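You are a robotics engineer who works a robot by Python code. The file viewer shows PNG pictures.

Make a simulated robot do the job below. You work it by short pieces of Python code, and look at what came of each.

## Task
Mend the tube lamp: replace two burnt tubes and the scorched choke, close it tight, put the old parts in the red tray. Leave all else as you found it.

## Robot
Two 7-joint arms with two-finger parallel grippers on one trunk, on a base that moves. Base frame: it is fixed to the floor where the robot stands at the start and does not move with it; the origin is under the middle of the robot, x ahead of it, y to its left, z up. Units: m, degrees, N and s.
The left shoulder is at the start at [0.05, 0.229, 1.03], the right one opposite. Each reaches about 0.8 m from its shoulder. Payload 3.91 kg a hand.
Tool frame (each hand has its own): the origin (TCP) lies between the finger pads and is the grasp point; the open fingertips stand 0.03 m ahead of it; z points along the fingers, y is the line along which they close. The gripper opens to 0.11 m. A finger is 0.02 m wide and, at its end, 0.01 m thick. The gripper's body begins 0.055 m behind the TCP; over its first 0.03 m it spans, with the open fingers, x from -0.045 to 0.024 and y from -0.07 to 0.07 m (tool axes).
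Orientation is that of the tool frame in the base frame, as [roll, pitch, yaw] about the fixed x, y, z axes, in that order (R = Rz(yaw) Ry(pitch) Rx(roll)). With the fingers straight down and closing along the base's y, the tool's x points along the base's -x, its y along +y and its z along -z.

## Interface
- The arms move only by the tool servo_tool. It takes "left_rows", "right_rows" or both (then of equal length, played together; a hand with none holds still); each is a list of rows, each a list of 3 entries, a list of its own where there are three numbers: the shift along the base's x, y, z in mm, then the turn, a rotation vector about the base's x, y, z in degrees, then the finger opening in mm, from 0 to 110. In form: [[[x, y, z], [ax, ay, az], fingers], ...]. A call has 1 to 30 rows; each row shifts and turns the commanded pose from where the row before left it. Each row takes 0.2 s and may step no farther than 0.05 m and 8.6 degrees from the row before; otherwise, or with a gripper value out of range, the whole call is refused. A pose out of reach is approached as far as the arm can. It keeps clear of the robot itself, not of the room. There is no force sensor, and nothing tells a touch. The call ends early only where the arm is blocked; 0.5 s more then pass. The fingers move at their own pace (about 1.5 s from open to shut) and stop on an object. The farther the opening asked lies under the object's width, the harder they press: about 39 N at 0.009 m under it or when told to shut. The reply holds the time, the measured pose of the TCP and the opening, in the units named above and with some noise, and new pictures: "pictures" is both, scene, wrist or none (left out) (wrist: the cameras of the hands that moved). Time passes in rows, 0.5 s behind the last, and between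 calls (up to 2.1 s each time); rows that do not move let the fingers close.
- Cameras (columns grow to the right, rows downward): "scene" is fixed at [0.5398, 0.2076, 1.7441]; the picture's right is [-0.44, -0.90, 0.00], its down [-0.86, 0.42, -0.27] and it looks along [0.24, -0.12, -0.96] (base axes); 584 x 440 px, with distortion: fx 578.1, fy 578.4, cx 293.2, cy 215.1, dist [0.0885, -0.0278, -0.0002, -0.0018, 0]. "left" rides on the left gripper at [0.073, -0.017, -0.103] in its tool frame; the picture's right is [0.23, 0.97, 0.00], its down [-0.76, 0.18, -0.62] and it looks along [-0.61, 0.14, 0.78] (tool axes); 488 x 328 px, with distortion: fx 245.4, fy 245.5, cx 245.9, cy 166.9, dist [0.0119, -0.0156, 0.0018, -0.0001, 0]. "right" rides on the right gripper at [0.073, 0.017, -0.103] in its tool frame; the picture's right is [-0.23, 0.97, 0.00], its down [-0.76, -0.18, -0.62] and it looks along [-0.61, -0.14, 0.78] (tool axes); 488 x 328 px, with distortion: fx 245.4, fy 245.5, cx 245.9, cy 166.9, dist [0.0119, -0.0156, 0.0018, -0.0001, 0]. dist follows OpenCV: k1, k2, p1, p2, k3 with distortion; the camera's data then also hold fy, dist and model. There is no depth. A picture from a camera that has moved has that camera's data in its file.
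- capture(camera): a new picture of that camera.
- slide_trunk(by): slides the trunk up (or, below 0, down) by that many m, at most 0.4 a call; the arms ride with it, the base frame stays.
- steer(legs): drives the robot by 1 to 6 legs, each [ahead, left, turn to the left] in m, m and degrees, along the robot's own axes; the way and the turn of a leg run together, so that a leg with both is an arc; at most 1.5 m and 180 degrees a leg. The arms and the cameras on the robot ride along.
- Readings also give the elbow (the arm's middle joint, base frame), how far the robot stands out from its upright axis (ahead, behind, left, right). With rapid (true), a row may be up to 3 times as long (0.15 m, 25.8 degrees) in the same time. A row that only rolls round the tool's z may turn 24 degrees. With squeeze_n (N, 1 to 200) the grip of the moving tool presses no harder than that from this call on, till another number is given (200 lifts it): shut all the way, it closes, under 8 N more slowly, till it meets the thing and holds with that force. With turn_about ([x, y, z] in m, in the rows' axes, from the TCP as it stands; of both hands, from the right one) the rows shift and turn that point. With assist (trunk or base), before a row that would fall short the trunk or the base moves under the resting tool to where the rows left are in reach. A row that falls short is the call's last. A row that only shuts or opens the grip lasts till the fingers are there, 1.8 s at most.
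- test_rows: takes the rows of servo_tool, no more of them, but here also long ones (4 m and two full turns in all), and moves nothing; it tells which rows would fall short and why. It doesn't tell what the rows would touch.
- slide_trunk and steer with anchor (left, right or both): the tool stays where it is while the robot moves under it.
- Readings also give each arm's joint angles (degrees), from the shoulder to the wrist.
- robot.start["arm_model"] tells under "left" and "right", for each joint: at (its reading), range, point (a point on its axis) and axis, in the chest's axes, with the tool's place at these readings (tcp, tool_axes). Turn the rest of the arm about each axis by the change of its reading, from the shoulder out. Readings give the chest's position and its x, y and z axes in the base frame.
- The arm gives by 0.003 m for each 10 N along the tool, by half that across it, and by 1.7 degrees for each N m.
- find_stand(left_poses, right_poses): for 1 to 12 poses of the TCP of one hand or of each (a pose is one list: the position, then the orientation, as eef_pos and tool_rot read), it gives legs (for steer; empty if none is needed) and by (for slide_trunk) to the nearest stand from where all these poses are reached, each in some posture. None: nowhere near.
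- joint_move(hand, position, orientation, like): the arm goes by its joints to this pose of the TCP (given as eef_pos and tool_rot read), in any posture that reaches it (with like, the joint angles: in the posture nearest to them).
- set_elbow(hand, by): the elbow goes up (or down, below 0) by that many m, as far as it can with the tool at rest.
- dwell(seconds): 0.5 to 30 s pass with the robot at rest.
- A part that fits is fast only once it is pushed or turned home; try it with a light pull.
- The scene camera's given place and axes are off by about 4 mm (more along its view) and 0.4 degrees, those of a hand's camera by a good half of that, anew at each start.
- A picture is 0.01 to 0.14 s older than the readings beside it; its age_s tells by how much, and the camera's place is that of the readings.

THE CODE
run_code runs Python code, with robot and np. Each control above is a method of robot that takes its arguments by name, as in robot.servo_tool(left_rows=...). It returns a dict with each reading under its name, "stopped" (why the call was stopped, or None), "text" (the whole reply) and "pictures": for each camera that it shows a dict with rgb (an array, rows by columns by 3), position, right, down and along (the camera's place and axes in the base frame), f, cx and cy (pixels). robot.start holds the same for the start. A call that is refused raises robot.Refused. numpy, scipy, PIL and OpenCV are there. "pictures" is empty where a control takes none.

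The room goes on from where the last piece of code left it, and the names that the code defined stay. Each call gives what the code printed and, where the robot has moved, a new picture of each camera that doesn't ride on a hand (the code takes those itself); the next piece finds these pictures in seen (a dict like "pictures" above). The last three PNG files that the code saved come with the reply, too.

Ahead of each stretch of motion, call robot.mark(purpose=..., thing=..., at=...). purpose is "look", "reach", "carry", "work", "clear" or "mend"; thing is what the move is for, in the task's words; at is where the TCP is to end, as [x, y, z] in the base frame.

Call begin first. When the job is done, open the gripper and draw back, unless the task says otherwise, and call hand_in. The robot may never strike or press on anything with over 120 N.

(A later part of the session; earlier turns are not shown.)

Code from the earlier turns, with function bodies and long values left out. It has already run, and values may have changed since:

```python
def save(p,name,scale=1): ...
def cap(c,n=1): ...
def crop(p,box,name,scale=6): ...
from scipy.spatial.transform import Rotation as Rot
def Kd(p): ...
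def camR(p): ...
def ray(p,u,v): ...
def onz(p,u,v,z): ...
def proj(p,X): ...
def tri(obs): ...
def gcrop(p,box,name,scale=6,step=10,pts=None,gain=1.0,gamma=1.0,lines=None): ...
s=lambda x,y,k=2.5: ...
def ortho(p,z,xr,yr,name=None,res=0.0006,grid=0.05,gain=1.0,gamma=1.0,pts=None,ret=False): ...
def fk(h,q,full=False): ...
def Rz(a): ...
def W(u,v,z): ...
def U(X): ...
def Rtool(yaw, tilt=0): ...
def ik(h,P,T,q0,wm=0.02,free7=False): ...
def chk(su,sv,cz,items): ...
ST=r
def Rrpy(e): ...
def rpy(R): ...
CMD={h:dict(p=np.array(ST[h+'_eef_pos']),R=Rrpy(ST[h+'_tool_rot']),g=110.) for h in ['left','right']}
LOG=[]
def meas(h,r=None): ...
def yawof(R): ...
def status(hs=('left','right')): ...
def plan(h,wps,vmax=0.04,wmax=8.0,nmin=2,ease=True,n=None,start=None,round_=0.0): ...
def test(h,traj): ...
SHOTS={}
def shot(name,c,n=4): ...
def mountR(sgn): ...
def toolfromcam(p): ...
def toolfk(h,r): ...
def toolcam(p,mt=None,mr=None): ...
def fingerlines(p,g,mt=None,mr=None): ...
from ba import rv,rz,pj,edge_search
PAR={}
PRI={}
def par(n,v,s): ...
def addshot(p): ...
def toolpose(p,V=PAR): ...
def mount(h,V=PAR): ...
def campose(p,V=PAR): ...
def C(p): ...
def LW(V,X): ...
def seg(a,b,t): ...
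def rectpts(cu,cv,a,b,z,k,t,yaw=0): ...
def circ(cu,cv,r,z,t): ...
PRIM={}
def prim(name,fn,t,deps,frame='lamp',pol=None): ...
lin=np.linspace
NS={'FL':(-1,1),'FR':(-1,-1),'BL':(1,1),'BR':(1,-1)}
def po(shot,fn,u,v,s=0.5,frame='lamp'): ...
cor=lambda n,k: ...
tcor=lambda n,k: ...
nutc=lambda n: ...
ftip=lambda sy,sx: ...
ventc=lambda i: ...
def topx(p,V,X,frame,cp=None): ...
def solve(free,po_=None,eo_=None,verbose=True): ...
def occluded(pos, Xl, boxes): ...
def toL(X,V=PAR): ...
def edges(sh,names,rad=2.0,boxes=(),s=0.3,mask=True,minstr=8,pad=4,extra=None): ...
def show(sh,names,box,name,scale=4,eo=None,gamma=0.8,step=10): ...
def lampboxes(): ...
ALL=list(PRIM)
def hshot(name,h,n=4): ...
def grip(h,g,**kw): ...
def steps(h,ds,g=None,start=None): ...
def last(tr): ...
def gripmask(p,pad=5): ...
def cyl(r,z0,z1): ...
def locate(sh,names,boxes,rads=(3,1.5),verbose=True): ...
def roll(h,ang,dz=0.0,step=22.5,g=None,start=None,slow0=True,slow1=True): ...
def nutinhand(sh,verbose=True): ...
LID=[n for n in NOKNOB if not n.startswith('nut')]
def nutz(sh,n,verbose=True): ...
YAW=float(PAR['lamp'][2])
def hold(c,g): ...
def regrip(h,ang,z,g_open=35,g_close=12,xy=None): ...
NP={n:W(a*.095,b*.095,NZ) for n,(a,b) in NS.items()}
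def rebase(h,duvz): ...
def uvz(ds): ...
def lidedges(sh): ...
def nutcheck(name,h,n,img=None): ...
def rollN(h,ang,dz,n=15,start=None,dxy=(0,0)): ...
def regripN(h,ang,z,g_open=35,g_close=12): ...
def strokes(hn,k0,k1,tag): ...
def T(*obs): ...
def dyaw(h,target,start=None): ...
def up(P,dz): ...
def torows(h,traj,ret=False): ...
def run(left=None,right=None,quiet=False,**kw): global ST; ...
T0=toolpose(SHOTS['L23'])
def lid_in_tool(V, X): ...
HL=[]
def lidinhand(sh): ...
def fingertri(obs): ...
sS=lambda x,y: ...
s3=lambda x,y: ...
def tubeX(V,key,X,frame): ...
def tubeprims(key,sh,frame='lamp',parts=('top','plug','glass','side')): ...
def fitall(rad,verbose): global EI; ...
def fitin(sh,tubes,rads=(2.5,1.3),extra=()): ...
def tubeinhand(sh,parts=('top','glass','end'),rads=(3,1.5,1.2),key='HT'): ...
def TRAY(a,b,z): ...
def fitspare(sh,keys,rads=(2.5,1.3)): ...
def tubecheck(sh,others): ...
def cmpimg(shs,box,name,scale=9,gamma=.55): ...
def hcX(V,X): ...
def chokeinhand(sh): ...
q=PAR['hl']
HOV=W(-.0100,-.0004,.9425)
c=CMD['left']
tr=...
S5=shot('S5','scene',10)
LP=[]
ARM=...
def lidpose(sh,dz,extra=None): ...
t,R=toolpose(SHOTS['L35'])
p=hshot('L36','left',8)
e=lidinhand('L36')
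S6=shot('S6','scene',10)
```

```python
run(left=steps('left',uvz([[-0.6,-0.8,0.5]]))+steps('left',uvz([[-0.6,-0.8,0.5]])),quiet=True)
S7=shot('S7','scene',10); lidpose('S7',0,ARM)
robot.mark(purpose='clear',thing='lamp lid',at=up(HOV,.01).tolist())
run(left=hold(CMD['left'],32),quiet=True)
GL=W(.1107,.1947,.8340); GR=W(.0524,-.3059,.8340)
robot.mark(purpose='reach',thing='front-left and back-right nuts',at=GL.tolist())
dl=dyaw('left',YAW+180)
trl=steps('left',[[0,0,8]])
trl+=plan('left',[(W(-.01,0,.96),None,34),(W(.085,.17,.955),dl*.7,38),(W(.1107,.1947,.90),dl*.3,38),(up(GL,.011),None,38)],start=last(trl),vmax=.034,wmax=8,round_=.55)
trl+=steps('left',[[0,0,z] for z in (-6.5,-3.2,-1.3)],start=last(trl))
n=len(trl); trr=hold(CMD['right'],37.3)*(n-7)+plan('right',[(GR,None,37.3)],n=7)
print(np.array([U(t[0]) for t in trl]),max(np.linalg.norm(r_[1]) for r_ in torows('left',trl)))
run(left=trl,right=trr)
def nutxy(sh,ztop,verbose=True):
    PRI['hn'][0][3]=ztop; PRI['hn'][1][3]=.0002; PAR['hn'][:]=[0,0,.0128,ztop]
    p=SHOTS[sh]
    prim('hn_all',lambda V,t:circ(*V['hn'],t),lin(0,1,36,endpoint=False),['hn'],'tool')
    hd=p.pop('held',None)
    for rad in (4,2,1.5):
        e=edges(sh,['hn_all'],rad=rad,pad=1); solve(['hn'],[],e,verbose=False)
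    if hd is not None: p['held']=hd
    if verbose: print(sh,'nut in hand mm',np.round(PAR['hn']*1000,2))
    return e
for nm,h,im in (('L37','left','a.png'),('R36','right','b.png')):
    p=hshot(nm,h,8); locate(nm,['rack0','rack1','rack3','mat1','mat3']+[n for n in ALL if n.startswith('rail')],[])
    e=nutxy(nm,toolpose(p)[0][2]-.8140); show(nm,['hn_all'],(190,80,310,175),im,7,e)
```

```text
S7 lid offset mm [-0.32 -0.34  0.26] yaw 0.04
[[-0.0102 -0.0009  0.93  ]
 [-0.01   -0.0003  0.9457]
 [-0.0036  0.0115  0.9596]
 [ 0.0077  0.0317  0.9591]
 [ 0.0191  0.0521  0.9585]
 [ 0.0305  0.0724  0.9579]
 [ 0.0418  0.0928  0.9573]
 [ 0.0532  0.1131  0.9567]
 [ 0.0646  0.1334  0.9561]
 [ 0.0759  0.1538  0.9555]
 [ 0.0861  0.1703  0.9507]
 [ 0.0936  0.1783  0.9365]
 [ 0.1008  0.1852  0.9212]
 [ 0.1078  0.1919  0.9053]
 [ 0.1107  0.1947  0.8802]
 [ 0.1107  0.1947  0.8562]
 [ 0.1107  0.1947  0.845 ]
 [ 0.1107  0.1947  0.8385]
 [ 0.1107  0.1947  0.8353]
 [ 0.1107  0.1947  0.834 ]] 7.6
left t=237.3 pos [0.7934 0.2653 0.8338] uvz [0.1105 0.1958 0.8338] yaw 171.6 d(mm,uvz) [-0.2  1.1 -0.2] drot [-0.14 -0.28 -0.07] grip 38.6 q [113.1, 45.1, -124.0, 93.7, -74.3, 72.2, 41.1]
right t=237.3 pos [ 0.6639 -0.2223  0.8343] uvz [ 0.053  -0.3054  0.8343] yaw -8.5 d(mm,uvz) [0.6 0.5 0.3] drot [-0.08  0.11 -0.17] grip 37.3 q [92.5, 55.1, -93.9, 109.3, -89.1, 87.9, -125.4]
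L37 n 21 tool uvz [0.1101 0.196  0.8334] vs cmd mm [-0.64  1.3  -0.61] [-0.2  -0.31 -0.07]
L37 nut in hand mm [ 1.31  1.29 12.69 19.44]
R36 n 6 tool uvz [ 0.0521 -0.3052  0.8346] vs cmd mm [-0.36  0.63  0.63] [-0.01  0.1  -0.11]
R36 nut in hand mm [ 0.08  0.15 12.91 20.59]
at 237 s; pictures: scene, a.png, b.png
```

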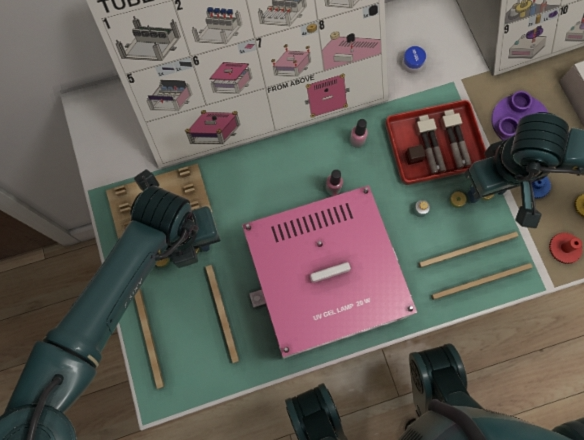

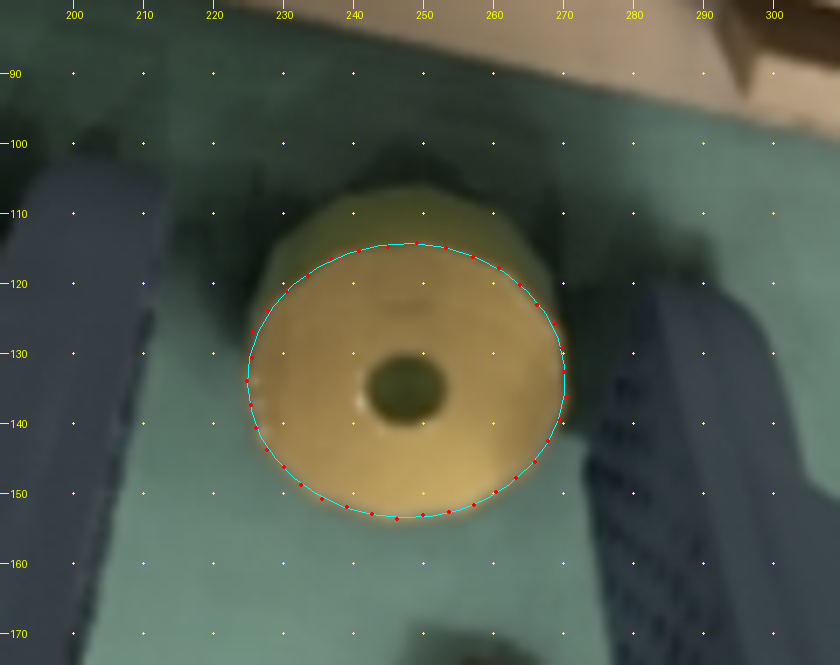

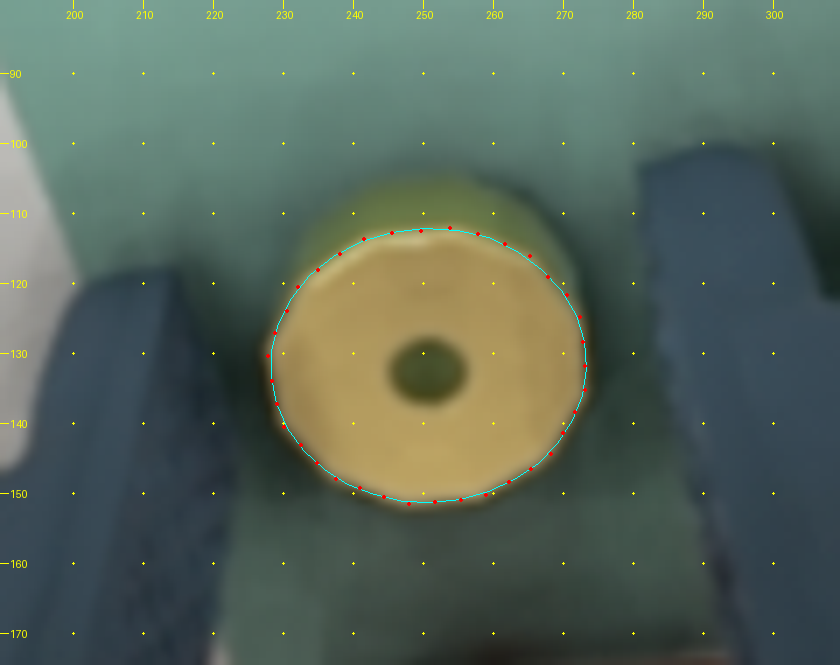

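```python
S8=shot('S8','scene',10); lidpose('S8',0); lidpose('S0',0)
lidpose('S8',0); LPOFF=PAR['lp'].copy(); LPOFF[2]=0; PAR['lp'][:]=LPOFF
trl=steps('left',uvz([[1.3,-1.3,0.6]]),g=33); trl+=hold(last(trl),12)
trr=hold(CMD['right'],33)+hold(CMD['right'],12)
run(left=trl,right=trr,squeeze_n=200)
for nm,h in (('L38','left'),('R37','right')):
    p=hshot(nm,h,8); p['held']=cyl(.0135,.017,.036); locate(nm,['rack0','rack1','rack3','mat1','mat3']+[n for n in ALL if n.startswith('rail')],[])
    nutxy(nm,toolpose(p)[0][2]-.8140)
ZT={'left':toolpose(SHOTS['L38'])[0][2]-.8140,'right':toolpose(SHOTS['R37'])[0][2]-.8140}
HV={n:W(a*.095,b*.095,.9405) for n,(a,b) in NS.items()}
robot.mark(purpose='carry',thing='front-left and back-right nuts',at=HV['FL'].tolist())
dl=dyaw('left',-100.3); dr=dyaw('right',35.0); print(dl,dr)
trl=steps('left',[[0,0,5],[0,0,12]]);trr=steps('right',[[0,0,5],[0,0,12]])
trl+=plan('left',[(W(.105,.1947,.90),None,None),(W(0.02,.17,.96),dl*.45,None),(W(-.095,.095,.962),dl*.55,None),(HV['FL'],None,None)],start=last(trl),vmax=.03,wmax=7.8,round_=.55)
trr+=plan('right',[(W(.055,-.30,.90),None,None),(W(.075,-.2,.96),dr*.5,None),(W(.095,-.095,.962),dr*.5,None),(HV['BR'],None,None)],start=last(trr),round_=.55,n=len(trl)-2)
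print(len(trl),max(np.linalg.norm(r_[1]) for r_ in torows('left',trl)))
run(left=trl,right=trr)
def lidnames(sh):
    return [('p_'+n if n.startswith(('vent','lid')) else n) for n in lidedges(sh) if not n.startswith(('t1','t2'))]
def studcheck(nm,h,n,im):
    p=hshot(nm,h,8); p['held']=cyl(.0135,.017,.036); e=locate(nm,lidnames(nm),lampboxes()[:1])
    e+=nutxy(nm,ZT[h]); t,R=toolpose(p); X=toL(t+R@(PAR['hn'][[0,1,3]]+[0,0,.014])); a,b=NS[n]
    d=(X-[a*.095,b*.095,0])*1000; print(' nut foot offset from stud (u,v) mm',np.round(d[:2],2),'z %.4f'%X[2])
    if im: show(nm,lidnames(nm)+['hn_all'],(0,0,488,240),im,3,e,step=0)
    return d
dL=studcheck('L39','left','FL','a.png'); dR=studcheck('R38','right','BR','b.png')
```

```text
S8 lid offset mm [-0.47 -0.4   0.17] yaw 0.05
S0 lid offset mm [-0.    0.02  0.08] yaw -0.00
S8 lid offset mm [-0.47 -0.4   0.17] yaw 0.05
left t=238.0 pos [0.7949 0.2637 0.8346] uvz [0.1122 0.1945 0.8346] yaw 171.5 d(mm,uvz) [ 0.2  1.1 -0. ] drot [-0.14 -0.28 -0.17] grip 24.5 q [113.1, 44.7, -123.9, 93.3, -74.1, 72.3, 41.0]
right t=238.0 pos [ 0.6639 -0.2222  0.8344] uvz [ 0.053  -0.3053  0.8344] yaw -8.5 d(mm,uvz) [0.6 0.6 0.4] drot [-0.08  0.11 -0.17] grip 23.1 q [92.5, 55.1, -93.8, 109.3, -89.1, 87.9, -125.4]
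L38 n 19 tool uvz [0.1115 0.1944 0.8342] vs cmd mm [-0.53  1.04 -0.41] [-0.19 -0.27 -0.14]
L38 nut in hand mm [-0.07 -0.2  12.61 20.27]
R37 n 5 tool uvz [ 0.052  -0.3051  0.8347] vs cmd mm [-0.41  0.77  0.68] [-0.02  0.09 -0.11]
R37 nut in hand mm [ 0.03  0.22 12.93 20.62]
88.0321865681542 43.332186568154384
18 7.3
left t=242.1 pos [0.5763 0.1972 0.9394] uvz [-0.0945  0.097   0.9394] yaw -100.1 d(mm,uvz) [ 0.6  2.  -1.1] drot [ 0.1  -0.02  0.23] grip 24.5 q [142.6, 45.2, -122.6, 135.7, -58.6, 72.8, 162.9]
right t=242.1 pos [ 0.7353 -0.0191  0.9427] uvz [ 0.0942 -0.094   0.9427] yaw 34.9 d(mm,uvz) [-0.8  1.   2.2] drot [-0.2   0.11 -0.07] grip 23.1 q [100.4, 16.2, -86.4, 83.1, -80.9, 97.8, -155.1]
L39 n 48 tool uvz [-0.0954  0.0958  0.939 ] vs cmd mm [-0.36  0.73 -1.47] [0.15 0.2  0.1 ]
L39 nut in hand mm [-0.19 -0.02 12.27 20.4 ]
 nut foot offset from stud (u,v) mm [-0.55  0.64] z 0.9046
R38 n 73 tool uvz [ 0.0951 -0.0945  0.9414] vs cmd mm [0.06 0.49 0.92] [-0.21 -0.01 -0.06]
R38 nut in hand mm [-0.14 -0.46 12.79 20.68]
 nut foot offset from stud (u,v) mm [0.51 0.17] z 0.9067
at 242 s; pictures: scene, a.png, b.png
```

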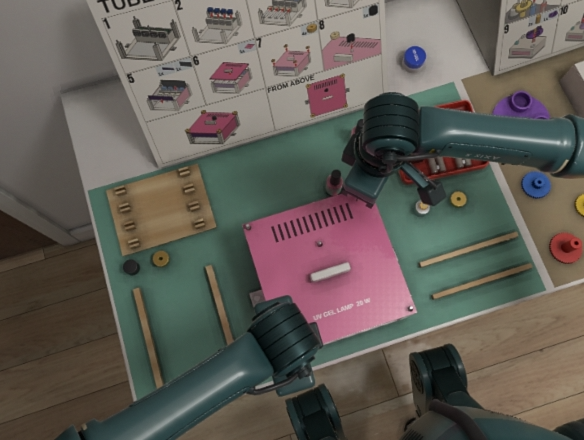

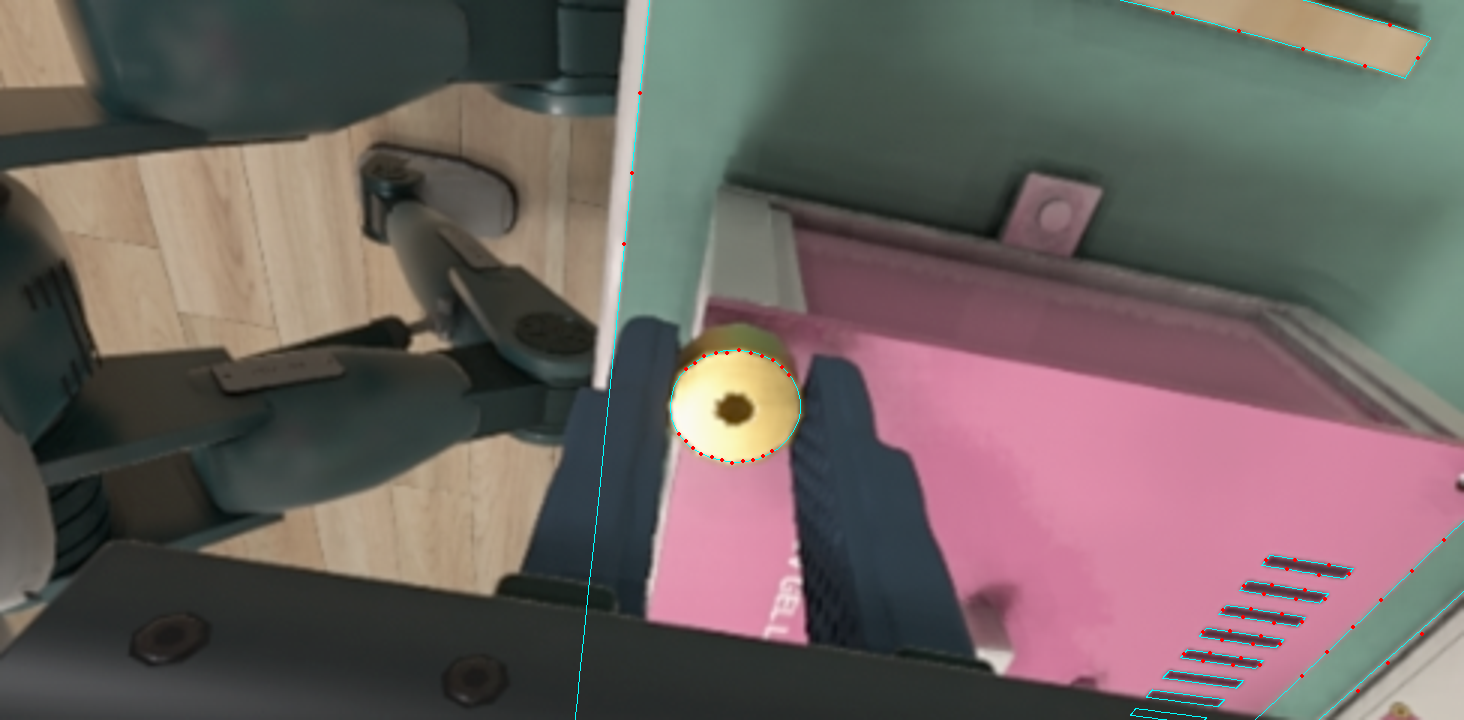

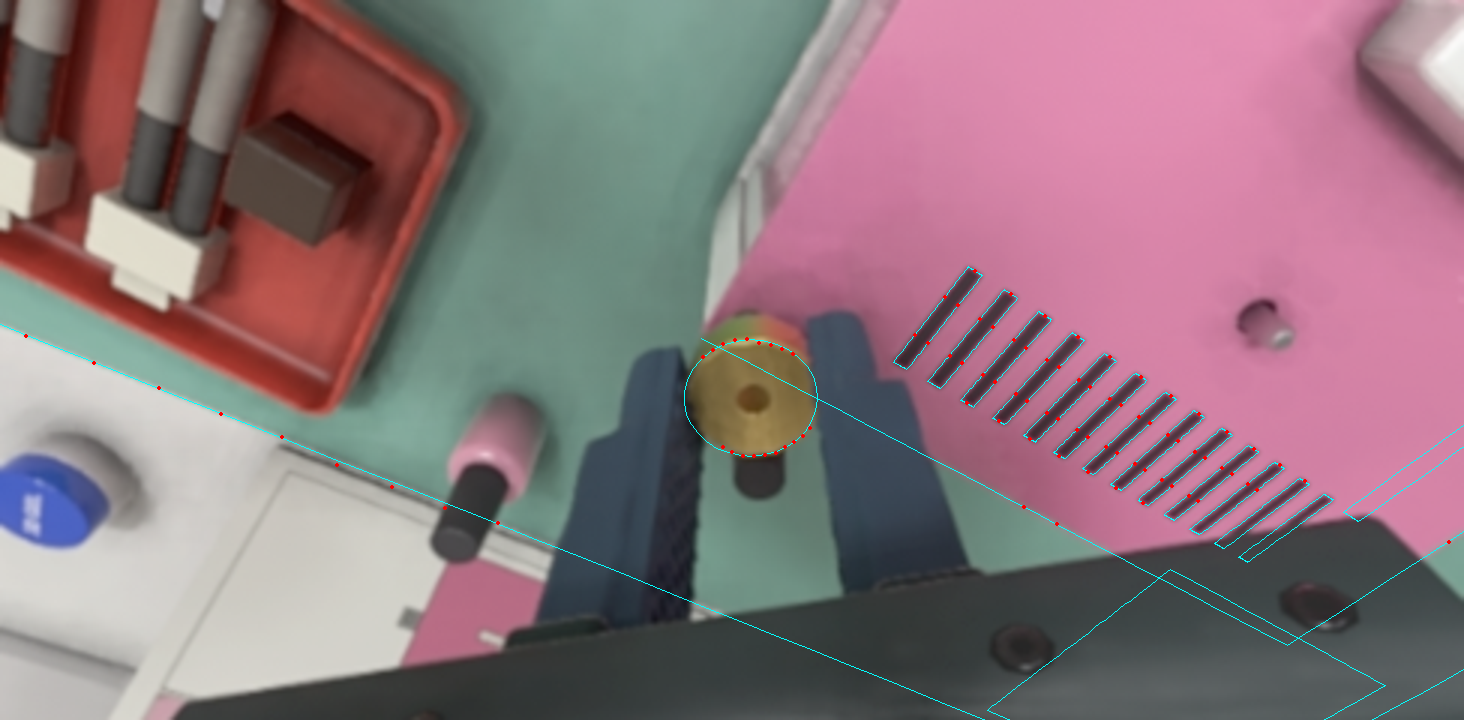

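```python
trl=steps('left',uvz([[0.5,-1.0,-1],[0,0,-2],[0,0,-3],[0,0,-3],[0,0,-2],[0,0,-1.2]]))
trr=steps('right',uvz([[-0.1,-0.6,-2.5],[0,0,-2.6],[0,0,-3],[0,0,-3],[0,0,-2],[0,0,-1.2]]))
run(left=trl,right=trr)
dL=studcheck('L40','left','FL',None); dR=studcheck('R39','right','BR',None)
gcrop(SHOTS['L40'],(205,95,290,170),'a.png',7);gcrop(SHOTS['R39'],(205,95,290,170),'b.png',7)
```

```text
left t=243.5 pos [0.5748 0.1949 0.9285] uvz [-0.0956  0.0945  0.9285] yaw -100.2 d(mm,uvz) [-1.   0.5  0.2] drot [ 0.2  -0.04  0.13] grip 24.4 q [142.2, 44.3, -124.3, 136.2, -60.0, 70.8, 163.2]
right t=243.5 pos [ 0.7366 -0.0201  0.9287] uvz [ 0.0956 -0.0948  0.9287] yaw 34.9 d(mm,uvz) [0.7 0.8 2.5] drot [-0.2   0.11 -0.07] grip 23.1 q [99.3, 16.5, -87.0, 83.8, -81.8, 96.7, -154.9]
L40 n 40 tool uvz [-0.0949  0.0952  0.9285] vs cmd mm [-0.35  1.17  0.21] [0.26 0.11 0.04]
L40 nut in hand mm [ 0.19  0.   12.27 20.41]
 nut foot offset from stud (u,v) mm [-0.01  0.49] z 0.8941
R39 n 56 tool uvz [ 0.0953 -0.0951  0.9284] vs cmd mm [0.4  0.52 2.23] [-0.22  0.01 -0.06]
R39 nut in hand mm [-0.13 -0.45 12.78 20.68]
 nut foot offset from stud (u,v) mm [ 0.71 -0.43] z 0.8937
at 244 s; pictures: scene, a.png, b.png
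```

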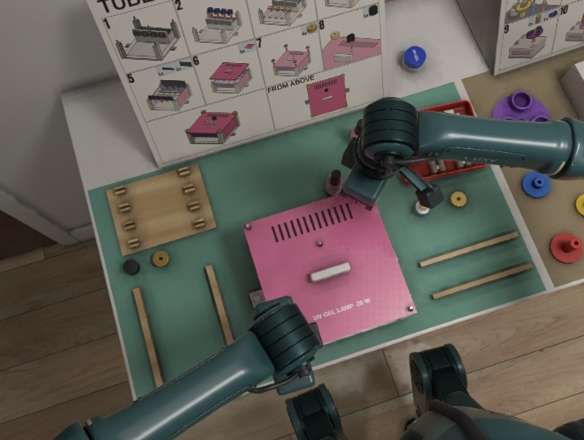

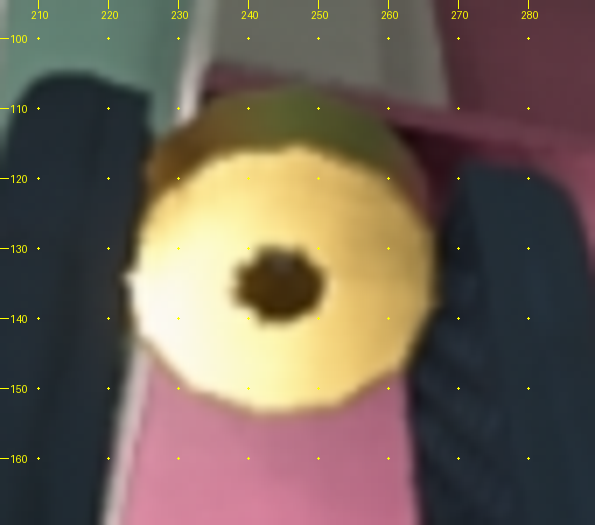

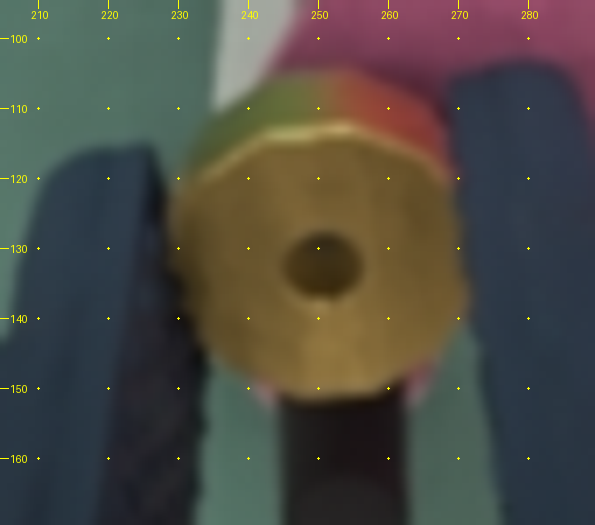

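```python
def nutcheck2(name,h,n,img=None):
    p=hshot(name,h);p['held']=cyl(.0135,.017,.036)
    e=locate(name,lidnames(name),lampboxes()[:1]); e+=nutz(name,n)
    if img: gcrop(p,(205,95,290,170),img,7)
    return PAR['nz'][0]-PAR['nut'][3]
robot.mark(purpose='work',thing='front-left and back-right nuts',at=NP['FL'].tolist())
run(left=rollN('left',-330,-0.9,dxy=(0,-0.2)),right=rollN('right',-330,-0.6,dxy=(-0.2,0)))
print([l for l in ST['text'].split('\n') if 'allow' in l])
PAR['nz'][0]=.9067; print('rise',nutcheck2('Lx1','left','FL','a.png'))
PAR['nz'][0]=.9067; print('rise',nutcheck2('Rx1','right','BR','b.png'))
```

```text
left t=246.9 pos [0.5762 0.1956 0.9276] uvz [-0.0943  0.0954  0.9276] yaw -70.4 d(mm,uvz) [0.2 1.6 0.2] drot [ 0.15  0.16 -0.07] grip 24.3 q [108.2, 51.1, -88.0, 136.1, -70.2, 93.1, -156.6]
right t=246.9 pos [ 0.7361 -0.0198  0.9269] uvz [ 0.0951 -0.0946  0.9269] yaw 64.9 d(mm,uvz) [0.4 1.  1.3] drot [-0.18 -0.14 -0.07] grip 23.1 q [118.5, 13.1, -113.7, 83.8, -60.2, 78.4, 168.8]
["left joints allow a turn about the tool's z of: [20.0, -350.0]", "right joints allow a turn about the tool's z of: [20.0, -340.0]"]
Lx1 n 44 tool uvz [-0.0952  0.0954  0.9275] vs cmd mm [-0.65  1.65  0.09] [0.17 0.18 0.12]
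Lx1 nut top z 0.9056 below TCP 21.9
rise 0.002041876522271613
Rx1 n 14 tool uvz [ 0.0953 -0.0955  0.9255] vs cmd mm [ 0.56  0.07 -0.07] [-0.1   0.03 -0.15]
Rx1 nut top z 0.9041 below TCP 21.4
rise 0.00050714416484543
at 247 s; pictures: scene, a.png, b.png
```

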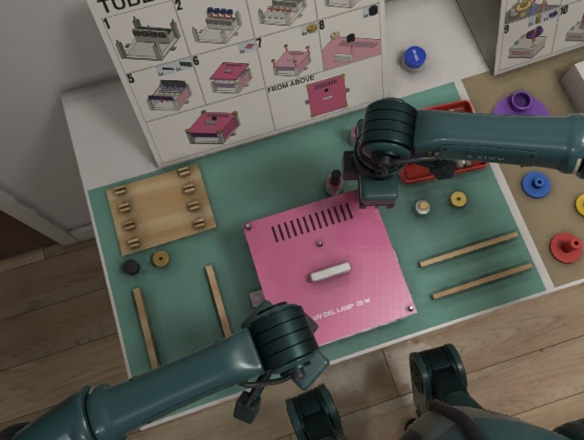

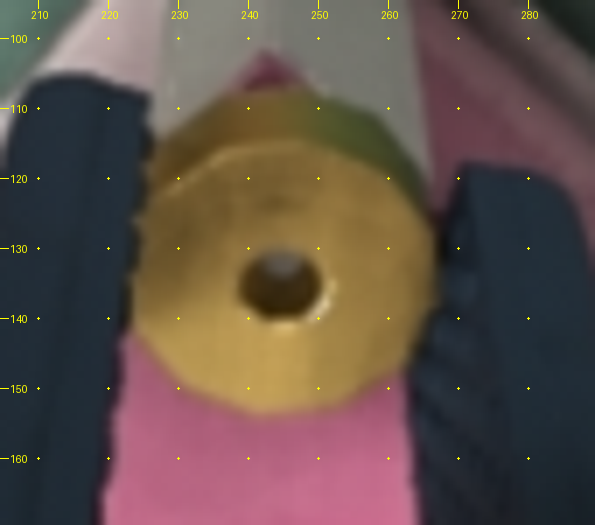

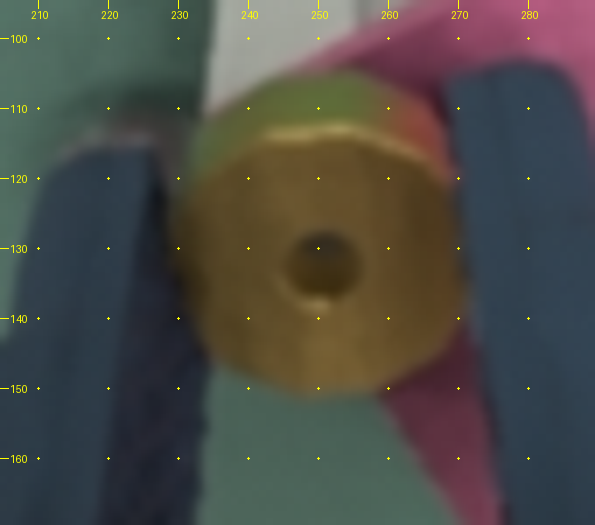

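```python
for k in (2,3,4):
    dz=0.0007 if k==2 else 0
    run(left=regripN('left',330,CMD['left']['p'][2]+dz),right=regripN('right',330,CMD['right']['p'][2]+dz),quiet=True)
    if ST['stopped']: break
    if k==4:
        for nm,h in (('Lx4s','left'),('Rx4s','right')): hshot(nm,h)
    run(left=rollN('left',-330,-0.9),right=rollN('right',-330,-0.9))
    if ST['stopped']: break
    PAR['nz'][0]=.9076-k*.0009; print('rise',nutcheck2('Lx%d'%k,'left','FL','a.png'))
    PAR['nz'][0]=.9076-k*.0009; print('rise',nutcheck2('Rx%d'%k,'right','BR','b.png'))
```

```text
left t=255.2 pos [0.5765 0.1948 0.9265] uvz [-0.0939  0.0946  0.9265] yaw -70.3 d(mm,uvz) [ 0.6  0.8 -0.7] drot [ 0.03 -0.09  0.03] grip 23.3 q [107.8, 51.2, -88.0, 136.5, -71.0, 92.7, -156.3]
right t=255.2 pos [ 0.736  -0.0213  0.9245] uvz [ 0.0952 -0.0961  0.9245] yaw 64.6 d(mm,uvz) [ 0.5 -0.5 -0.9] drot [-0.13 -0.05 -0.37] grip 24.5 q [117.5, 13.6, -112.8, 84.2, -61.4, 78.7, 169.5]
Lx2 n 43 tool uvz [-0.0949  0.0945  0.9265] vs cmd mm [-0.33  0.73 -0.74] [ 0.01 -0.11  0.  ]
Lx2 nut top z 0.9052 below TCP 21.2
rise 0.001640372804369128
Rx2 n 12 tool uvz [ 0.0953 -0.0963  0.9234] vs cmd mm [ 0.55 -0.74 -2.  ] [-0.03  0.07 -0.35]
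Rx2 nut top z 0.9025 below TCP 20.9
rise -0.0010538793787634448
left t=263.0 pos [0.5765 0.195  0.9262] uvz [-0.094   0.0948  0.9262] yaw -70.5 d(mm,uvz) [ 0.6  1.  -0.1] drot [ 0.28  0.1  -0.17] grip 24.2 q [107.1, 51.1, -87.3, 136.2, -70.8, 93.3, -156.4]
right t=263.0 pos [ 0.7358 -0.0208  0.9257] uvz [ 0.0949 -0.0956  0.9257] yaw 64.7 d(mm,uvz) [ 0.2 -0.   1.2] drot [-0.04 -0.09 -0.27] grip 24.5 q [117.6, 13.7, -112.8, 84.2, -61.3, 78.7, 169.5]
Lx3 n 43 tool uvz [-0.0948  0.0946  0.9261] vs cmd mm [-0.27  0.79 -0.23] [ 0.17  0.13 -0.08]
Lx3 nut top z 0.9045 below TCP 21.6
rise 0.0009147529833423151
Rx3 n 9 tool uvz [ 0.0942 -0.0962  0.924 ] vs cmd mm [-0.51 -0.62 -0.5 ] [ 0.06 -0.03 -0.33]
Rx3 nut top z 0.9026 below TCP 21.4
rise -0.0009868936138346385
left t=270.8 pos [0.5751 0.1957 0.9255] uvz [-0.0954  0.0953  0.9255] yaw -70.4 d(mm,uvz) [-0.9  1.5  0.1] drot [-0.13  0.06 -0.07] grip 24.4 q [106.6, 51.3, -87.4, 136.7, -71.6, 92.9, -156.2]
right t=270.8 pos [ 0.7353 -0.0204  0.9238] uvz [ 0.0944 -0.0953  0.9238] yaw 64.8 d(mm,uvz) [-0.3  0.3  0.2] drot [-0.13 -0.05 -0.17] grip 23.1 q [116.4, 13.8, -111.6, 84.1, -62.7, 79.5, 170.0]
Lx4 n 43 tool uvz [-0.0949  0.0948  0.9247] vs cmd mm [-0.31  1.05 -0.69] [-0.13 -0.03 -0.05]
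Lx4 nut top z 0.9031 below TCP 21.6
rise -0.0005044319479191595
Rx4 n 12 tool uvz [ 0.095  -0.0959  0.922 ] vs cmd mm [ 0.32 -0.34 -1.57] [-0.15  0.16 -0.27]
Rx4 nut top z 0.9013 below TCP 20.7
rise -0.002253505569118186
at 271 s; pictures: scene, a.png, b.png
```

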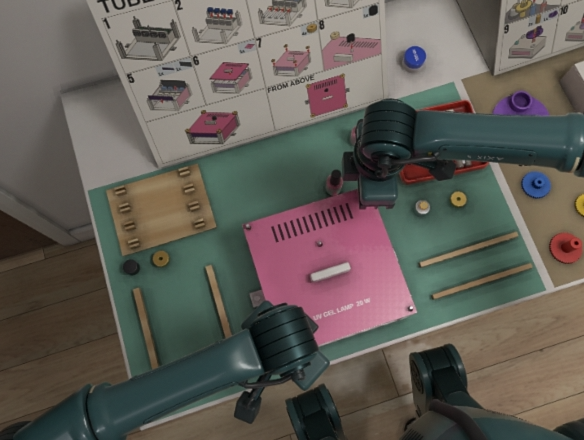

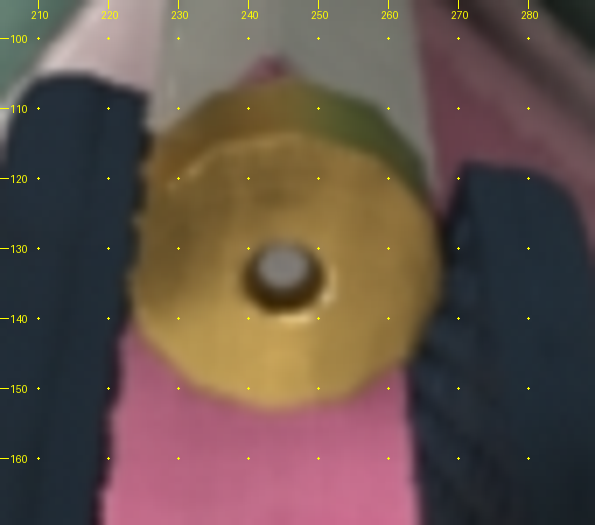

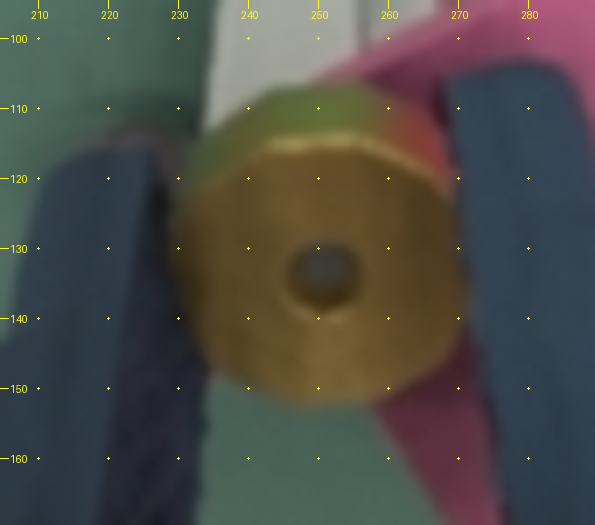

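```python
par('ph',[0],[30])
def poly12(V,t,dz,r=.013):
    a=np.asarray(t)*2*np.pi; ph=np.radians(V['ph'][0]); rr=V['pr'][0]*np.cos(np.pi/12)/np.cos((a-ph)%(np.pi/6)-np.pi/12)
    return np.stack([V['hn'][0]+rr*np.cos(a),V['hn'][1]+rr*np.sin(a),np.full(len(a),V['hn'][3]+dz)],1)
par('pr',[.013],[.0003])
def nutphase(sh,z=.0205):
    p=SHOTS[sh]; nutxy(sh,z,False); h=PAR['hn']; mt,mr=mount(p['cam']); img=p['rgb'].astype(np.float32); num=0;den=0
    for (a0,a1,dz) in ((-52,52,.010),(128,232,0)):
        a=np.radians(np.arange(a0,a1+.1,2.0)); X=lambda r:np.stack([h[0]+r*np.cos(a),h[1]+r*np.sin(a),np.full(len(a),h[3]+dz)],1)
        uv=pj(p,mt,mr,X(.0127)); n=pj(p,mt,mr,X(.0137))-uv; s_=np.linalg.norm(n,axis=1); n/=s_[:,None]
        off,st=edge_search(img,uv,n,2.0,5); g=~np.isnan(off)
        if g.sum()<20: continue
        r=off[g]/s_[g]; aa=a[g]-np.radians((a0+a1)/2)
        A=np.stack([np.ones(g.sum()),aa,aa**2,aa**3,np.cos(12*a[g]),np.sin(12*a[g])],1); w=np.ones(g.sum())
        for it in range(4):
            c=np.linalg.lstsq(A*w[:,None],r*w,rcond=None)[0]; rs=r-A@c; w=1/np.sqrt(1+(rs/.12)**2)
        sd=np.sqrt(np.mean((rs*w)**2)); num+=(c[4]+1j*c[5])/sd**2; den+=1/sd**2
    z_=num/den; return round(float(np.degrees(np.angle(z_))/12),1),round(float(abs(z_)),2)
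for sh in ['L8','L9','L10','L11','L12','L17','L18','Lv2','Lv3','Lv4','Lv5','L38','L40','Lx1','Lx2','Lx3','Lx4s','Lx4','R4','R5','Rv2','Rv5','R8','Rw1','Rw2','R37','R39','Rx1','Rx2','Rx3','Rx4s','Rx4']:
    print(sh,nutphase(sh),end='; ')
print()
run(left=regripN('left',330,CMD['left']['p'][2]),right=regripN('right',330,CMD['right']['p'][2]))
def torquecheck(tag,hn):
    for h,n in hn.items():
        nm=h[0].upper()+tag; p=hshot(nm,h); p['held']=cyl(.0135,.017,.036); locate(nm,lidnames(nm),lampboxes()[:1],verbose=False)
        t,R=toolpose(p); print(nm,'cmd yaw %.1f'%yawof(CMD[h]['R']),'lag vision %.2f'%Rot.from_matrix(R@CMD[h]['R'].T).as_rotvec(degrees=True)[2],'lag read %.2f'%Rot.from_matrix(meas(h)[1]@CMD[h]['R'].T).as_rotvec(degrees=True)[2],'z %.4f'%t[2],'phase',nutphase(nm),'grip %.1f'%(ST[h+'_grip_width']*1000),'j7',ST[h+'_joint angles'][6])
HN1={'left':'FL','right':'BR'}
torquecheck('y0',HN1)
run(left=rollN('left',-90,-0.2,n=5),right=rollN('right',-90,-0.2,n=5),quiet=True); torquecheck('y1',HN1)
```

```text
L8 (-6.9, 0.13); L9 (-5.5, 0.12); L10 (8.3, 0.1); L11 (6.4, 0.13); L12 (5.0, 0.15); L17 (-1.7, 0.15); L18 (-5.6, 0.13); Lv2 (-5.4, 0.11); Lv3 (-7.5, 0.1); Lv4 (-9.6, 0.16); Lv5 (-7.5, 0.14); L38 (-7.3, 0.15); L40 (-7.1, 0.16); Lx1 (-3.7, 0.16); Lx2 (-7.0, 0.15); Lx3 (-8.0, 0.16); Lx4s (-8.5, 0.13); Lx4 (-7.5, 0.16); R4 (-2.5, 0.17); R5 (-3.3, 0.11); Rv2 (-8.8, 0.12); Rv5 (-7.8, 0.14); R8 (-12.1, 0.14); Rw1 (-8.2, 0.16); Rw2 (-5.0, 0.12); R37 (-7.3, 0.14); R39 (-8.9, 0.16); Rx1 (-8.0, 0.15); Rx2 (-8.1, 0.14); Rx3 (-7.4, 0.16); Rx4s (-8.4, 0.18); Rx4 (-7.4, 0.15); 
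left t=275.1 pos [0.5749 0.1959 0.9257] uvz [-0.0957  0.0955  0.9257] yaw -100.4 d(mm,uvz) [-1.1  1.7  0.3] drot [-0.04 -0.2  -0.07] grip 23.3 q [139.9, 45.1, -122.5, 136.7, -61.8, 71.6, 164.5]
right t=275.1 pos [ 0.7358 -0.0198  0.9249] uvz [ 0.0948 -0.0946  0.9249] yaw 34.9 d(mm,uvz) [0.1 1.  1.3] drot [-0.11  0.16 -0.07] grip 24.8 q [98.7, 16.6, -86.8, 83.9, -82.1, 96.7, -154.9]
Ly0 cmd yaw -100.3 lag vision -0.16 lag read -0.07 z 0.9247 phase (-9.2, 0.14) grip 23.3 j7 164.5
Ry0 cmd yaw 35.0 lag vision -0.12 lag read -0.07 z 0.9246 phase (-8.8, 0.16) grip 24.8 j7 -154.9
Ly1 cmd yaw 169.7 lag vision -0.21 lag read -0.27 z 0.9242 phase (-8.2, 0.15) grip 23.2 j7 78.6
Ry1 cmd yaw -55.0 lag vision -0.06 lag read -0.17 z 0.9237 phase (-6.4, 0.17) grip 24.3 j7 -65.2
at 277 s; pictures: scene
```

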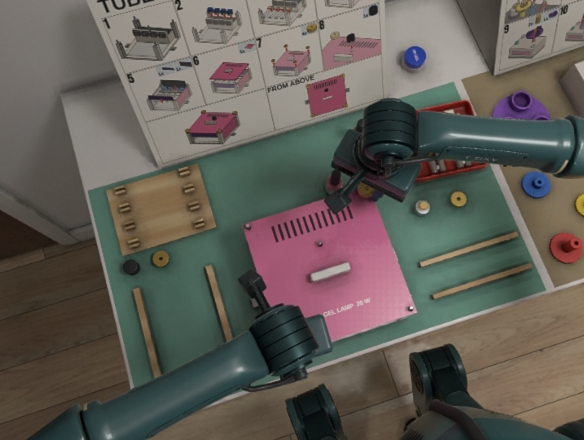

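```python
tot=90
def lagof(h): return Rot.from_matrix(meas(h)[1]@CMD[h]['R'].T).as_rotvec(degrees=True)[2]
for i in range(2):
    run(left=rollN('left',-30,-0.1,n=3),right=rollN('right',-30,-0.1,n=3),quiet=True); tot+=30
    print('total',tot); torquecheck('y%d'%(i+2),HN1)
    if ST['stopped'] or lagof('left')>0.15 or lagof('right')>0.15: break
gcrop(SHOTS['Ly%d'%(i+2)],(205,95,290,170),'a.png',7);gcrop(SHOTS['Ry%d'%(i+2)],(205,95,290,170),'b.png',7)
```

```text
total 120
Ly2 cmd yaw 139.7 lag vision 0.02 lag read 0.03 z 0.9244 phase (-8.1, 0.06) grip 23.2 j7 49.3
Ry2 cmd yaw -85.0 lag vision 0.06 lag read -0.07 z 0.9241 phase (-6.7, 0.15) grip 24.3 j7 -35.7
total 150
Ly3 cmd yaw 109.7 lag vision 0.70 lag read 0.73 z 0.9242 phase (-8.6, 0.12) grip 23.2 j7 20.5
Ry3 cmd yaw -115.0 lag vision 0.22 lag read 0.13 z 0.9241 phase (7.9, 0.19) grip 22.9 j7 -6.1
at 278 s; pictures: scene, a.png, b.png
```

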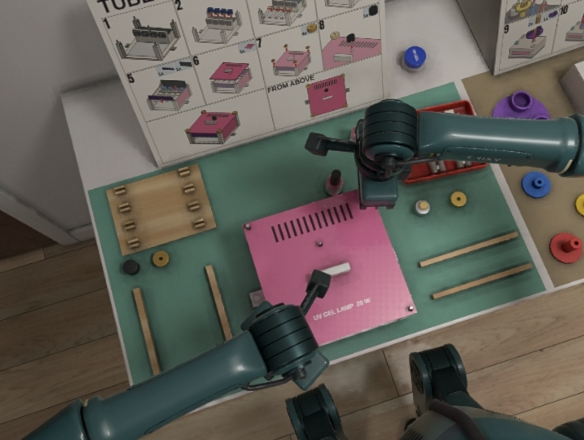

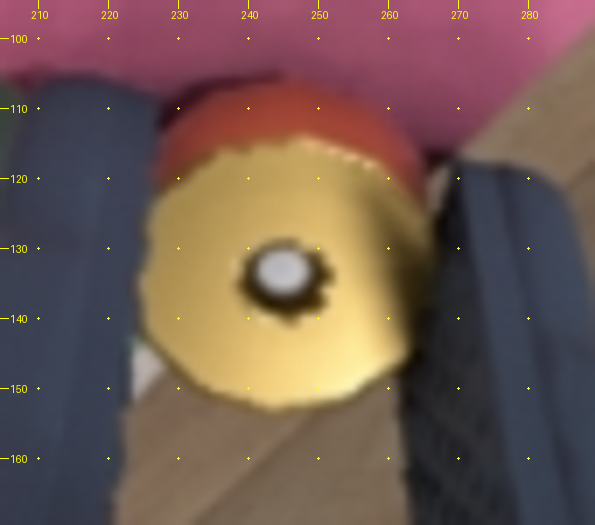

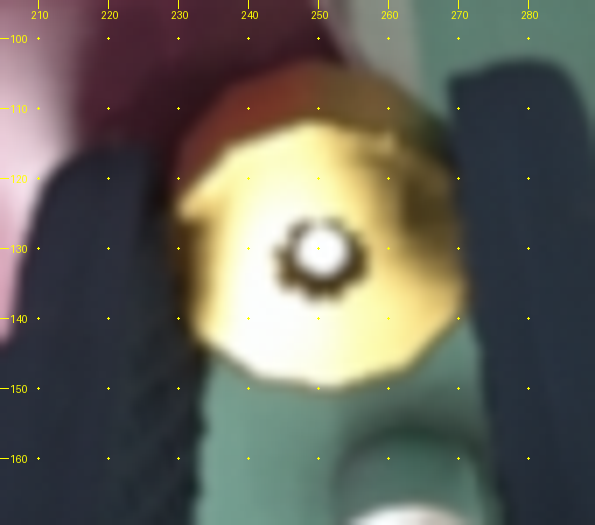

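```python
def wphase(nm): 
    t,R=toolpose(SHOTS[nm]); return round((yawof(R)-nutphase(nm)[0])%30,1)
print([ (n,wphase(n)) for n in ['L17','R4','R8','L8','Ly1','Ly2','Ly3','Ry1','Ry2','Ry3']])
run(left=rollN('left',-10,0,n=2),right=rollN('right',-10,0,n=2),quiet=True); torquecheck('y4',HN1)
print(wphase('Ly4'),wphase('Ry4'))
gcrop(SHOTS['Ly4'],(205,95,290,170),'a.png',7);gcrop(SHOTS['Ry4'],(205,95,290,170),'b.png',7)
```

```text
[('L17', np.float64(21.4)), ('R4', np.float64(22.1)), ('R8', np.float64(21.9)), ('L8', np.float64(22.6)), ('Ly1', np.float64(27.7)), ('Ly2', np.float64(27.8)), ('Ly3', np.float64(29.0)), ('Ry1', np.float64(11.3)), ('Ry2', np.float64(11.7)), ('Ry3', np.float64(27.3))]
Ly4 cmd yaw 99.7 lag vision 1.08 lag read 1.13 z 0.9245 phase (-10.1, 0.11) grip 23.3 j7 11.3
Ry4 cmd yaw -125.0 lag vision 0.25 lag read 0.13 z 0.9240 phase (6.7, 0.15) grip 22.9 j7 4.0
20.8 18.5
at 279 s; pictures: scene, a.png, b.png
```

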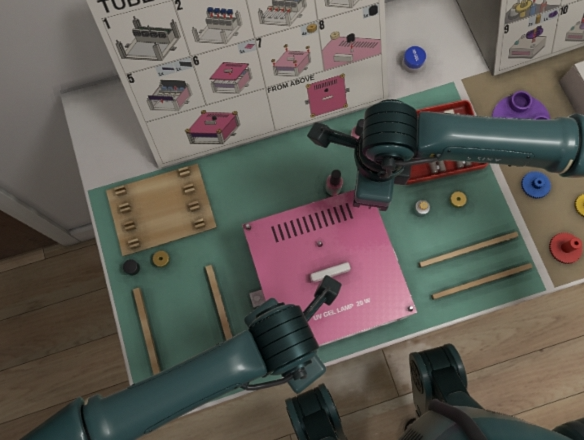

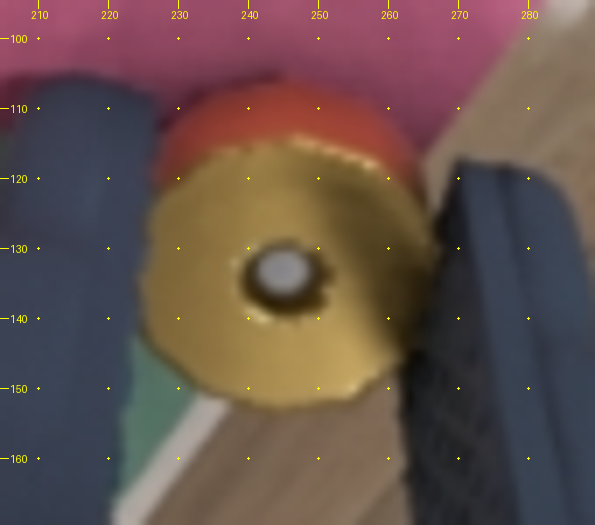

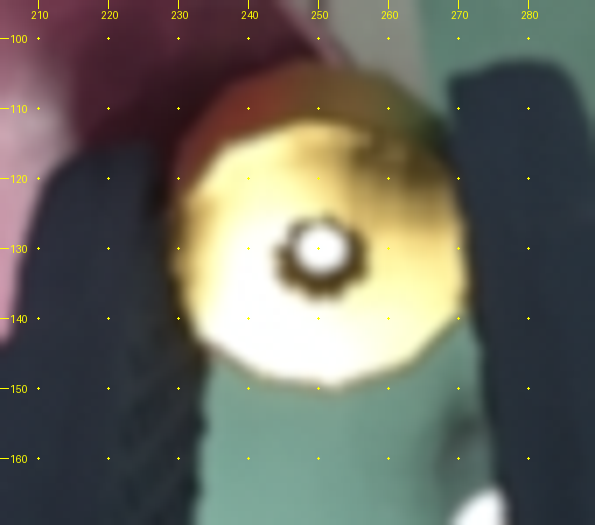

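```python
for i in range(3):
    run(right=rollN('right',-12,0,n=2),quiet=True); torquecheck('y%d'%(5+i),{'right':'BR'}); print(wphase('Ry%d'%(5+i)))
    if ST['stopped'] or lagof('right')>0.9: break
gcrop(SHOTS['Ry%d'%(5+i)],(205,95,290,170),'b.png',7)
status()
```

```text
Ry5 cmd yaw -137.0 lag vision 0.90 lag read 0.83 z 0.9239 phase (5.1, 0.15) grip 23.0 j7 15.0
8.8
Ry6 cmd yaw -149.0 lag vision 0.81 lag read 0.73 z 0.9244 phase (2.6, 0.1) grip 23.9 j7 27.1
29.2
Ry7 cmd yaw -161.0 lag vision 0.70 lag read 0.53 z 0.9237 phase (-12.0, 0.14) grip 24.9 j7 39.0
1.7
left t=281.2 pos [0.5768 0.1949 0.9239] uvz [-0.0936  0.0948  0.9239] yaw 100.3 d(mm,uvz) [ 0.9  1.  -1.1] drot [-0.02  0.1   0.63] grip 23.3 q [121.8, 50.4, -103.1, 136.4, -67.5, 84.1, 10.8]
right t=281.2 pos [ 0.7355 -0.0193  0.9237] uvz [ 0.0944 -0.0942  0.9237] yaw -160.5 d(mm,uvz) [-0.3  1.4  0.5] drot [ 0.07 -0.19  0.53] grip 24.9 q [106.5, 16.6, -97.4, 84.5, -74.2, 88.9, 39.0]
at 281 s; pictures: scene, b.png
```

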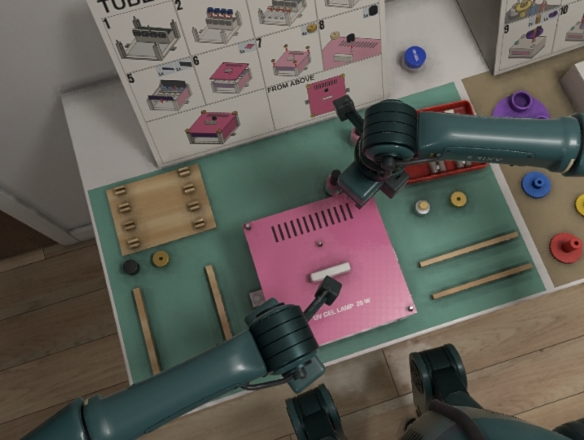

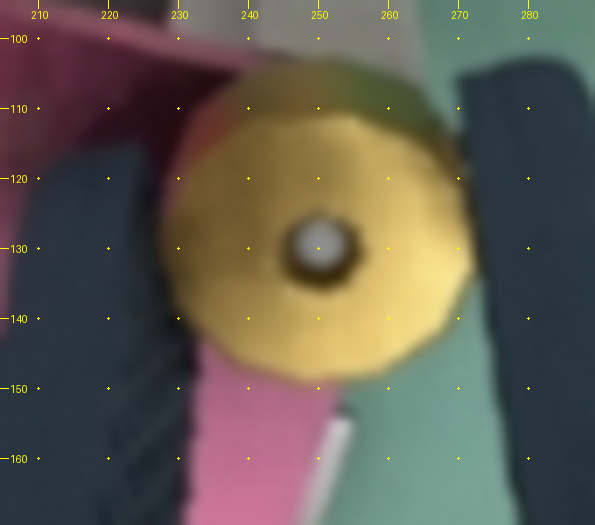

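```python
import inspect
status()
```

```text
left t=281.2 pos [0.5768 0.1949 0.9239] uvz [-0.0936  0.0948  0.9239] yaw 100.3 d(mm,uvz) [ 0.9  1.  -1.1] drot [-0.02  0.1   0.63] grip 23.3 q [121.8, 50.4, -103.1, 136.4, -67.5, 84.1, 10.8]
right t=281.2 pos [ 0.7355 -0.0193  0.9237] uvz [ 0.0944 -0.0942  0.9237] yaw -160.5 d(mm,uvz) [-0.3  1.4  0.5] drot [ 0.07 -0.19  0.53] grip 24.9 q [106.5, 16.6, -97.4, 84.5, -74.2, 88.9, 39.0]
at 281 s; pictures: none, as the robot has not moved
```

```python
torquecheck('t9',{'left':'FL','right':'BR'})
from PIL import Image
a=np.hstack([SHOTS['Lt9']['rgb'],SHOTS['Rt9']['rgb']]).astype(np.uint8)
Image.fromarray(a).resize((a.shape[1]*2,a.shape[0]*2),Image.LANCZOS).save('a.png')
for c,r in LOG[-14:]:
    print('%.1f'%r['time_s'], 'L yaw %.1f'%yawof(c['left']['R']), 'R yaw %.1f'%yawof(c['right']['R']), c['left']['p'][2].round(4), c['right']['p'][2].round(4), r['left_grip_width'], r['right_grip_width'], r['left_tool_rot'], r['right_tool_rot'])
```

```text
Lt9 cmd yaw 99.7 lag vision 0.57 lag read 0.63 z 0.9246 phase (-8.5, 0.09) grip 23.3 j7 10.8
Rt9 cmd yaw -161.0 lag vision 0.70 lag read 0.53 z 0.9237 phase (-12.0, 0.14) grip 24.9 j7 39.0
251.8 L yaw -100.3 R yaw 35.0 0.9281 0.9263 0.0233 0.0244 [180.0, 0.0, 80.0] [179.7, 0.0, -145.0]
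255.2 L yaw -70.3 R yaw 65.0 0.9272 0.9254 0.0233 0.0245 [179.9, 0.0, 109.7] [-179.9, -0.1, -115.4]
259.6 L yaw -100.3 R yaw 35.0 0.9272 0.9254 0.0245 0.0242 [-179.7, -0.1, 79.5] [179.8, 0.1, -145.3]
263.0 L yaw -70.3 R yaw 65.0 0.9263 0.9245 0.0242 0.0245 [-180.0, -0.3, 109.5] [-179.9, 0.0, -115.3]
267.4 L yaw -100.3 R yaw 35.0 0.9263 0.9245 0.0244 0.0232 [-179.9, -0.1, 79.7] [-179.9, -0.1, -145.3]
270.8 L yaw -70.3 R yaw 65.0 0.9254 0.9236 0.0244 0.0231 [-179.9, 0.1, 109.6] [-179.9, -0.1, -115.2]
275.1 L yaw -100.3 R yaw 35.0 0.9254 0.9236 0.0233 0.0248 [179.8, 0.0, 79.6] [180.0, -0.2, -145.1]
276.5 L yaw 169.7 R yaw -55.0 0.9252 0.9234 0.0232 0.0243 [179.9, -0.1, -10.6] [179.9, -0.1, 124.8]
277.5 L yaw 139.7 R yaw -85.0 0.9251 0.9233 0.0232 0.0243 [179.9, 0.0, -40.3] [179.8, -0.4, 94.9]
278.4 L yaw 109.7 R yaw -115.0 0.925 0.9232 0.0232 0.0229 [179.9, 0.0, -69.6] [179.7, -0.3, 65.1]
279.1 L yaw 99.7 R yaw -125.0 0.925 0.9232 0.0233 0.0229 [179.9, 0.0, -79.2] [179.7, -0.3, 55.1]
279.8 L yaw 99.7 R yaw -137.0 0.925 0.9232 0.0233 0.023 [179.7, 0.0, -79.6] [179.8, -0.4, 43.8]
280.5 L yaw 99.7 R yaw -149.0 0.925 0.9232 0.0233 0.0239 [179.8, 0.0, -79.6] [179.9, -0.2, 31.7]
281.2 L yaw 99.7 R yaw -161.0 0.925 0.9232 0.0233 0.0249 [179.9, 0.0, -79.7] [180.0, -0.2, 19.5]
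at 281 s; pictures: a.png
```

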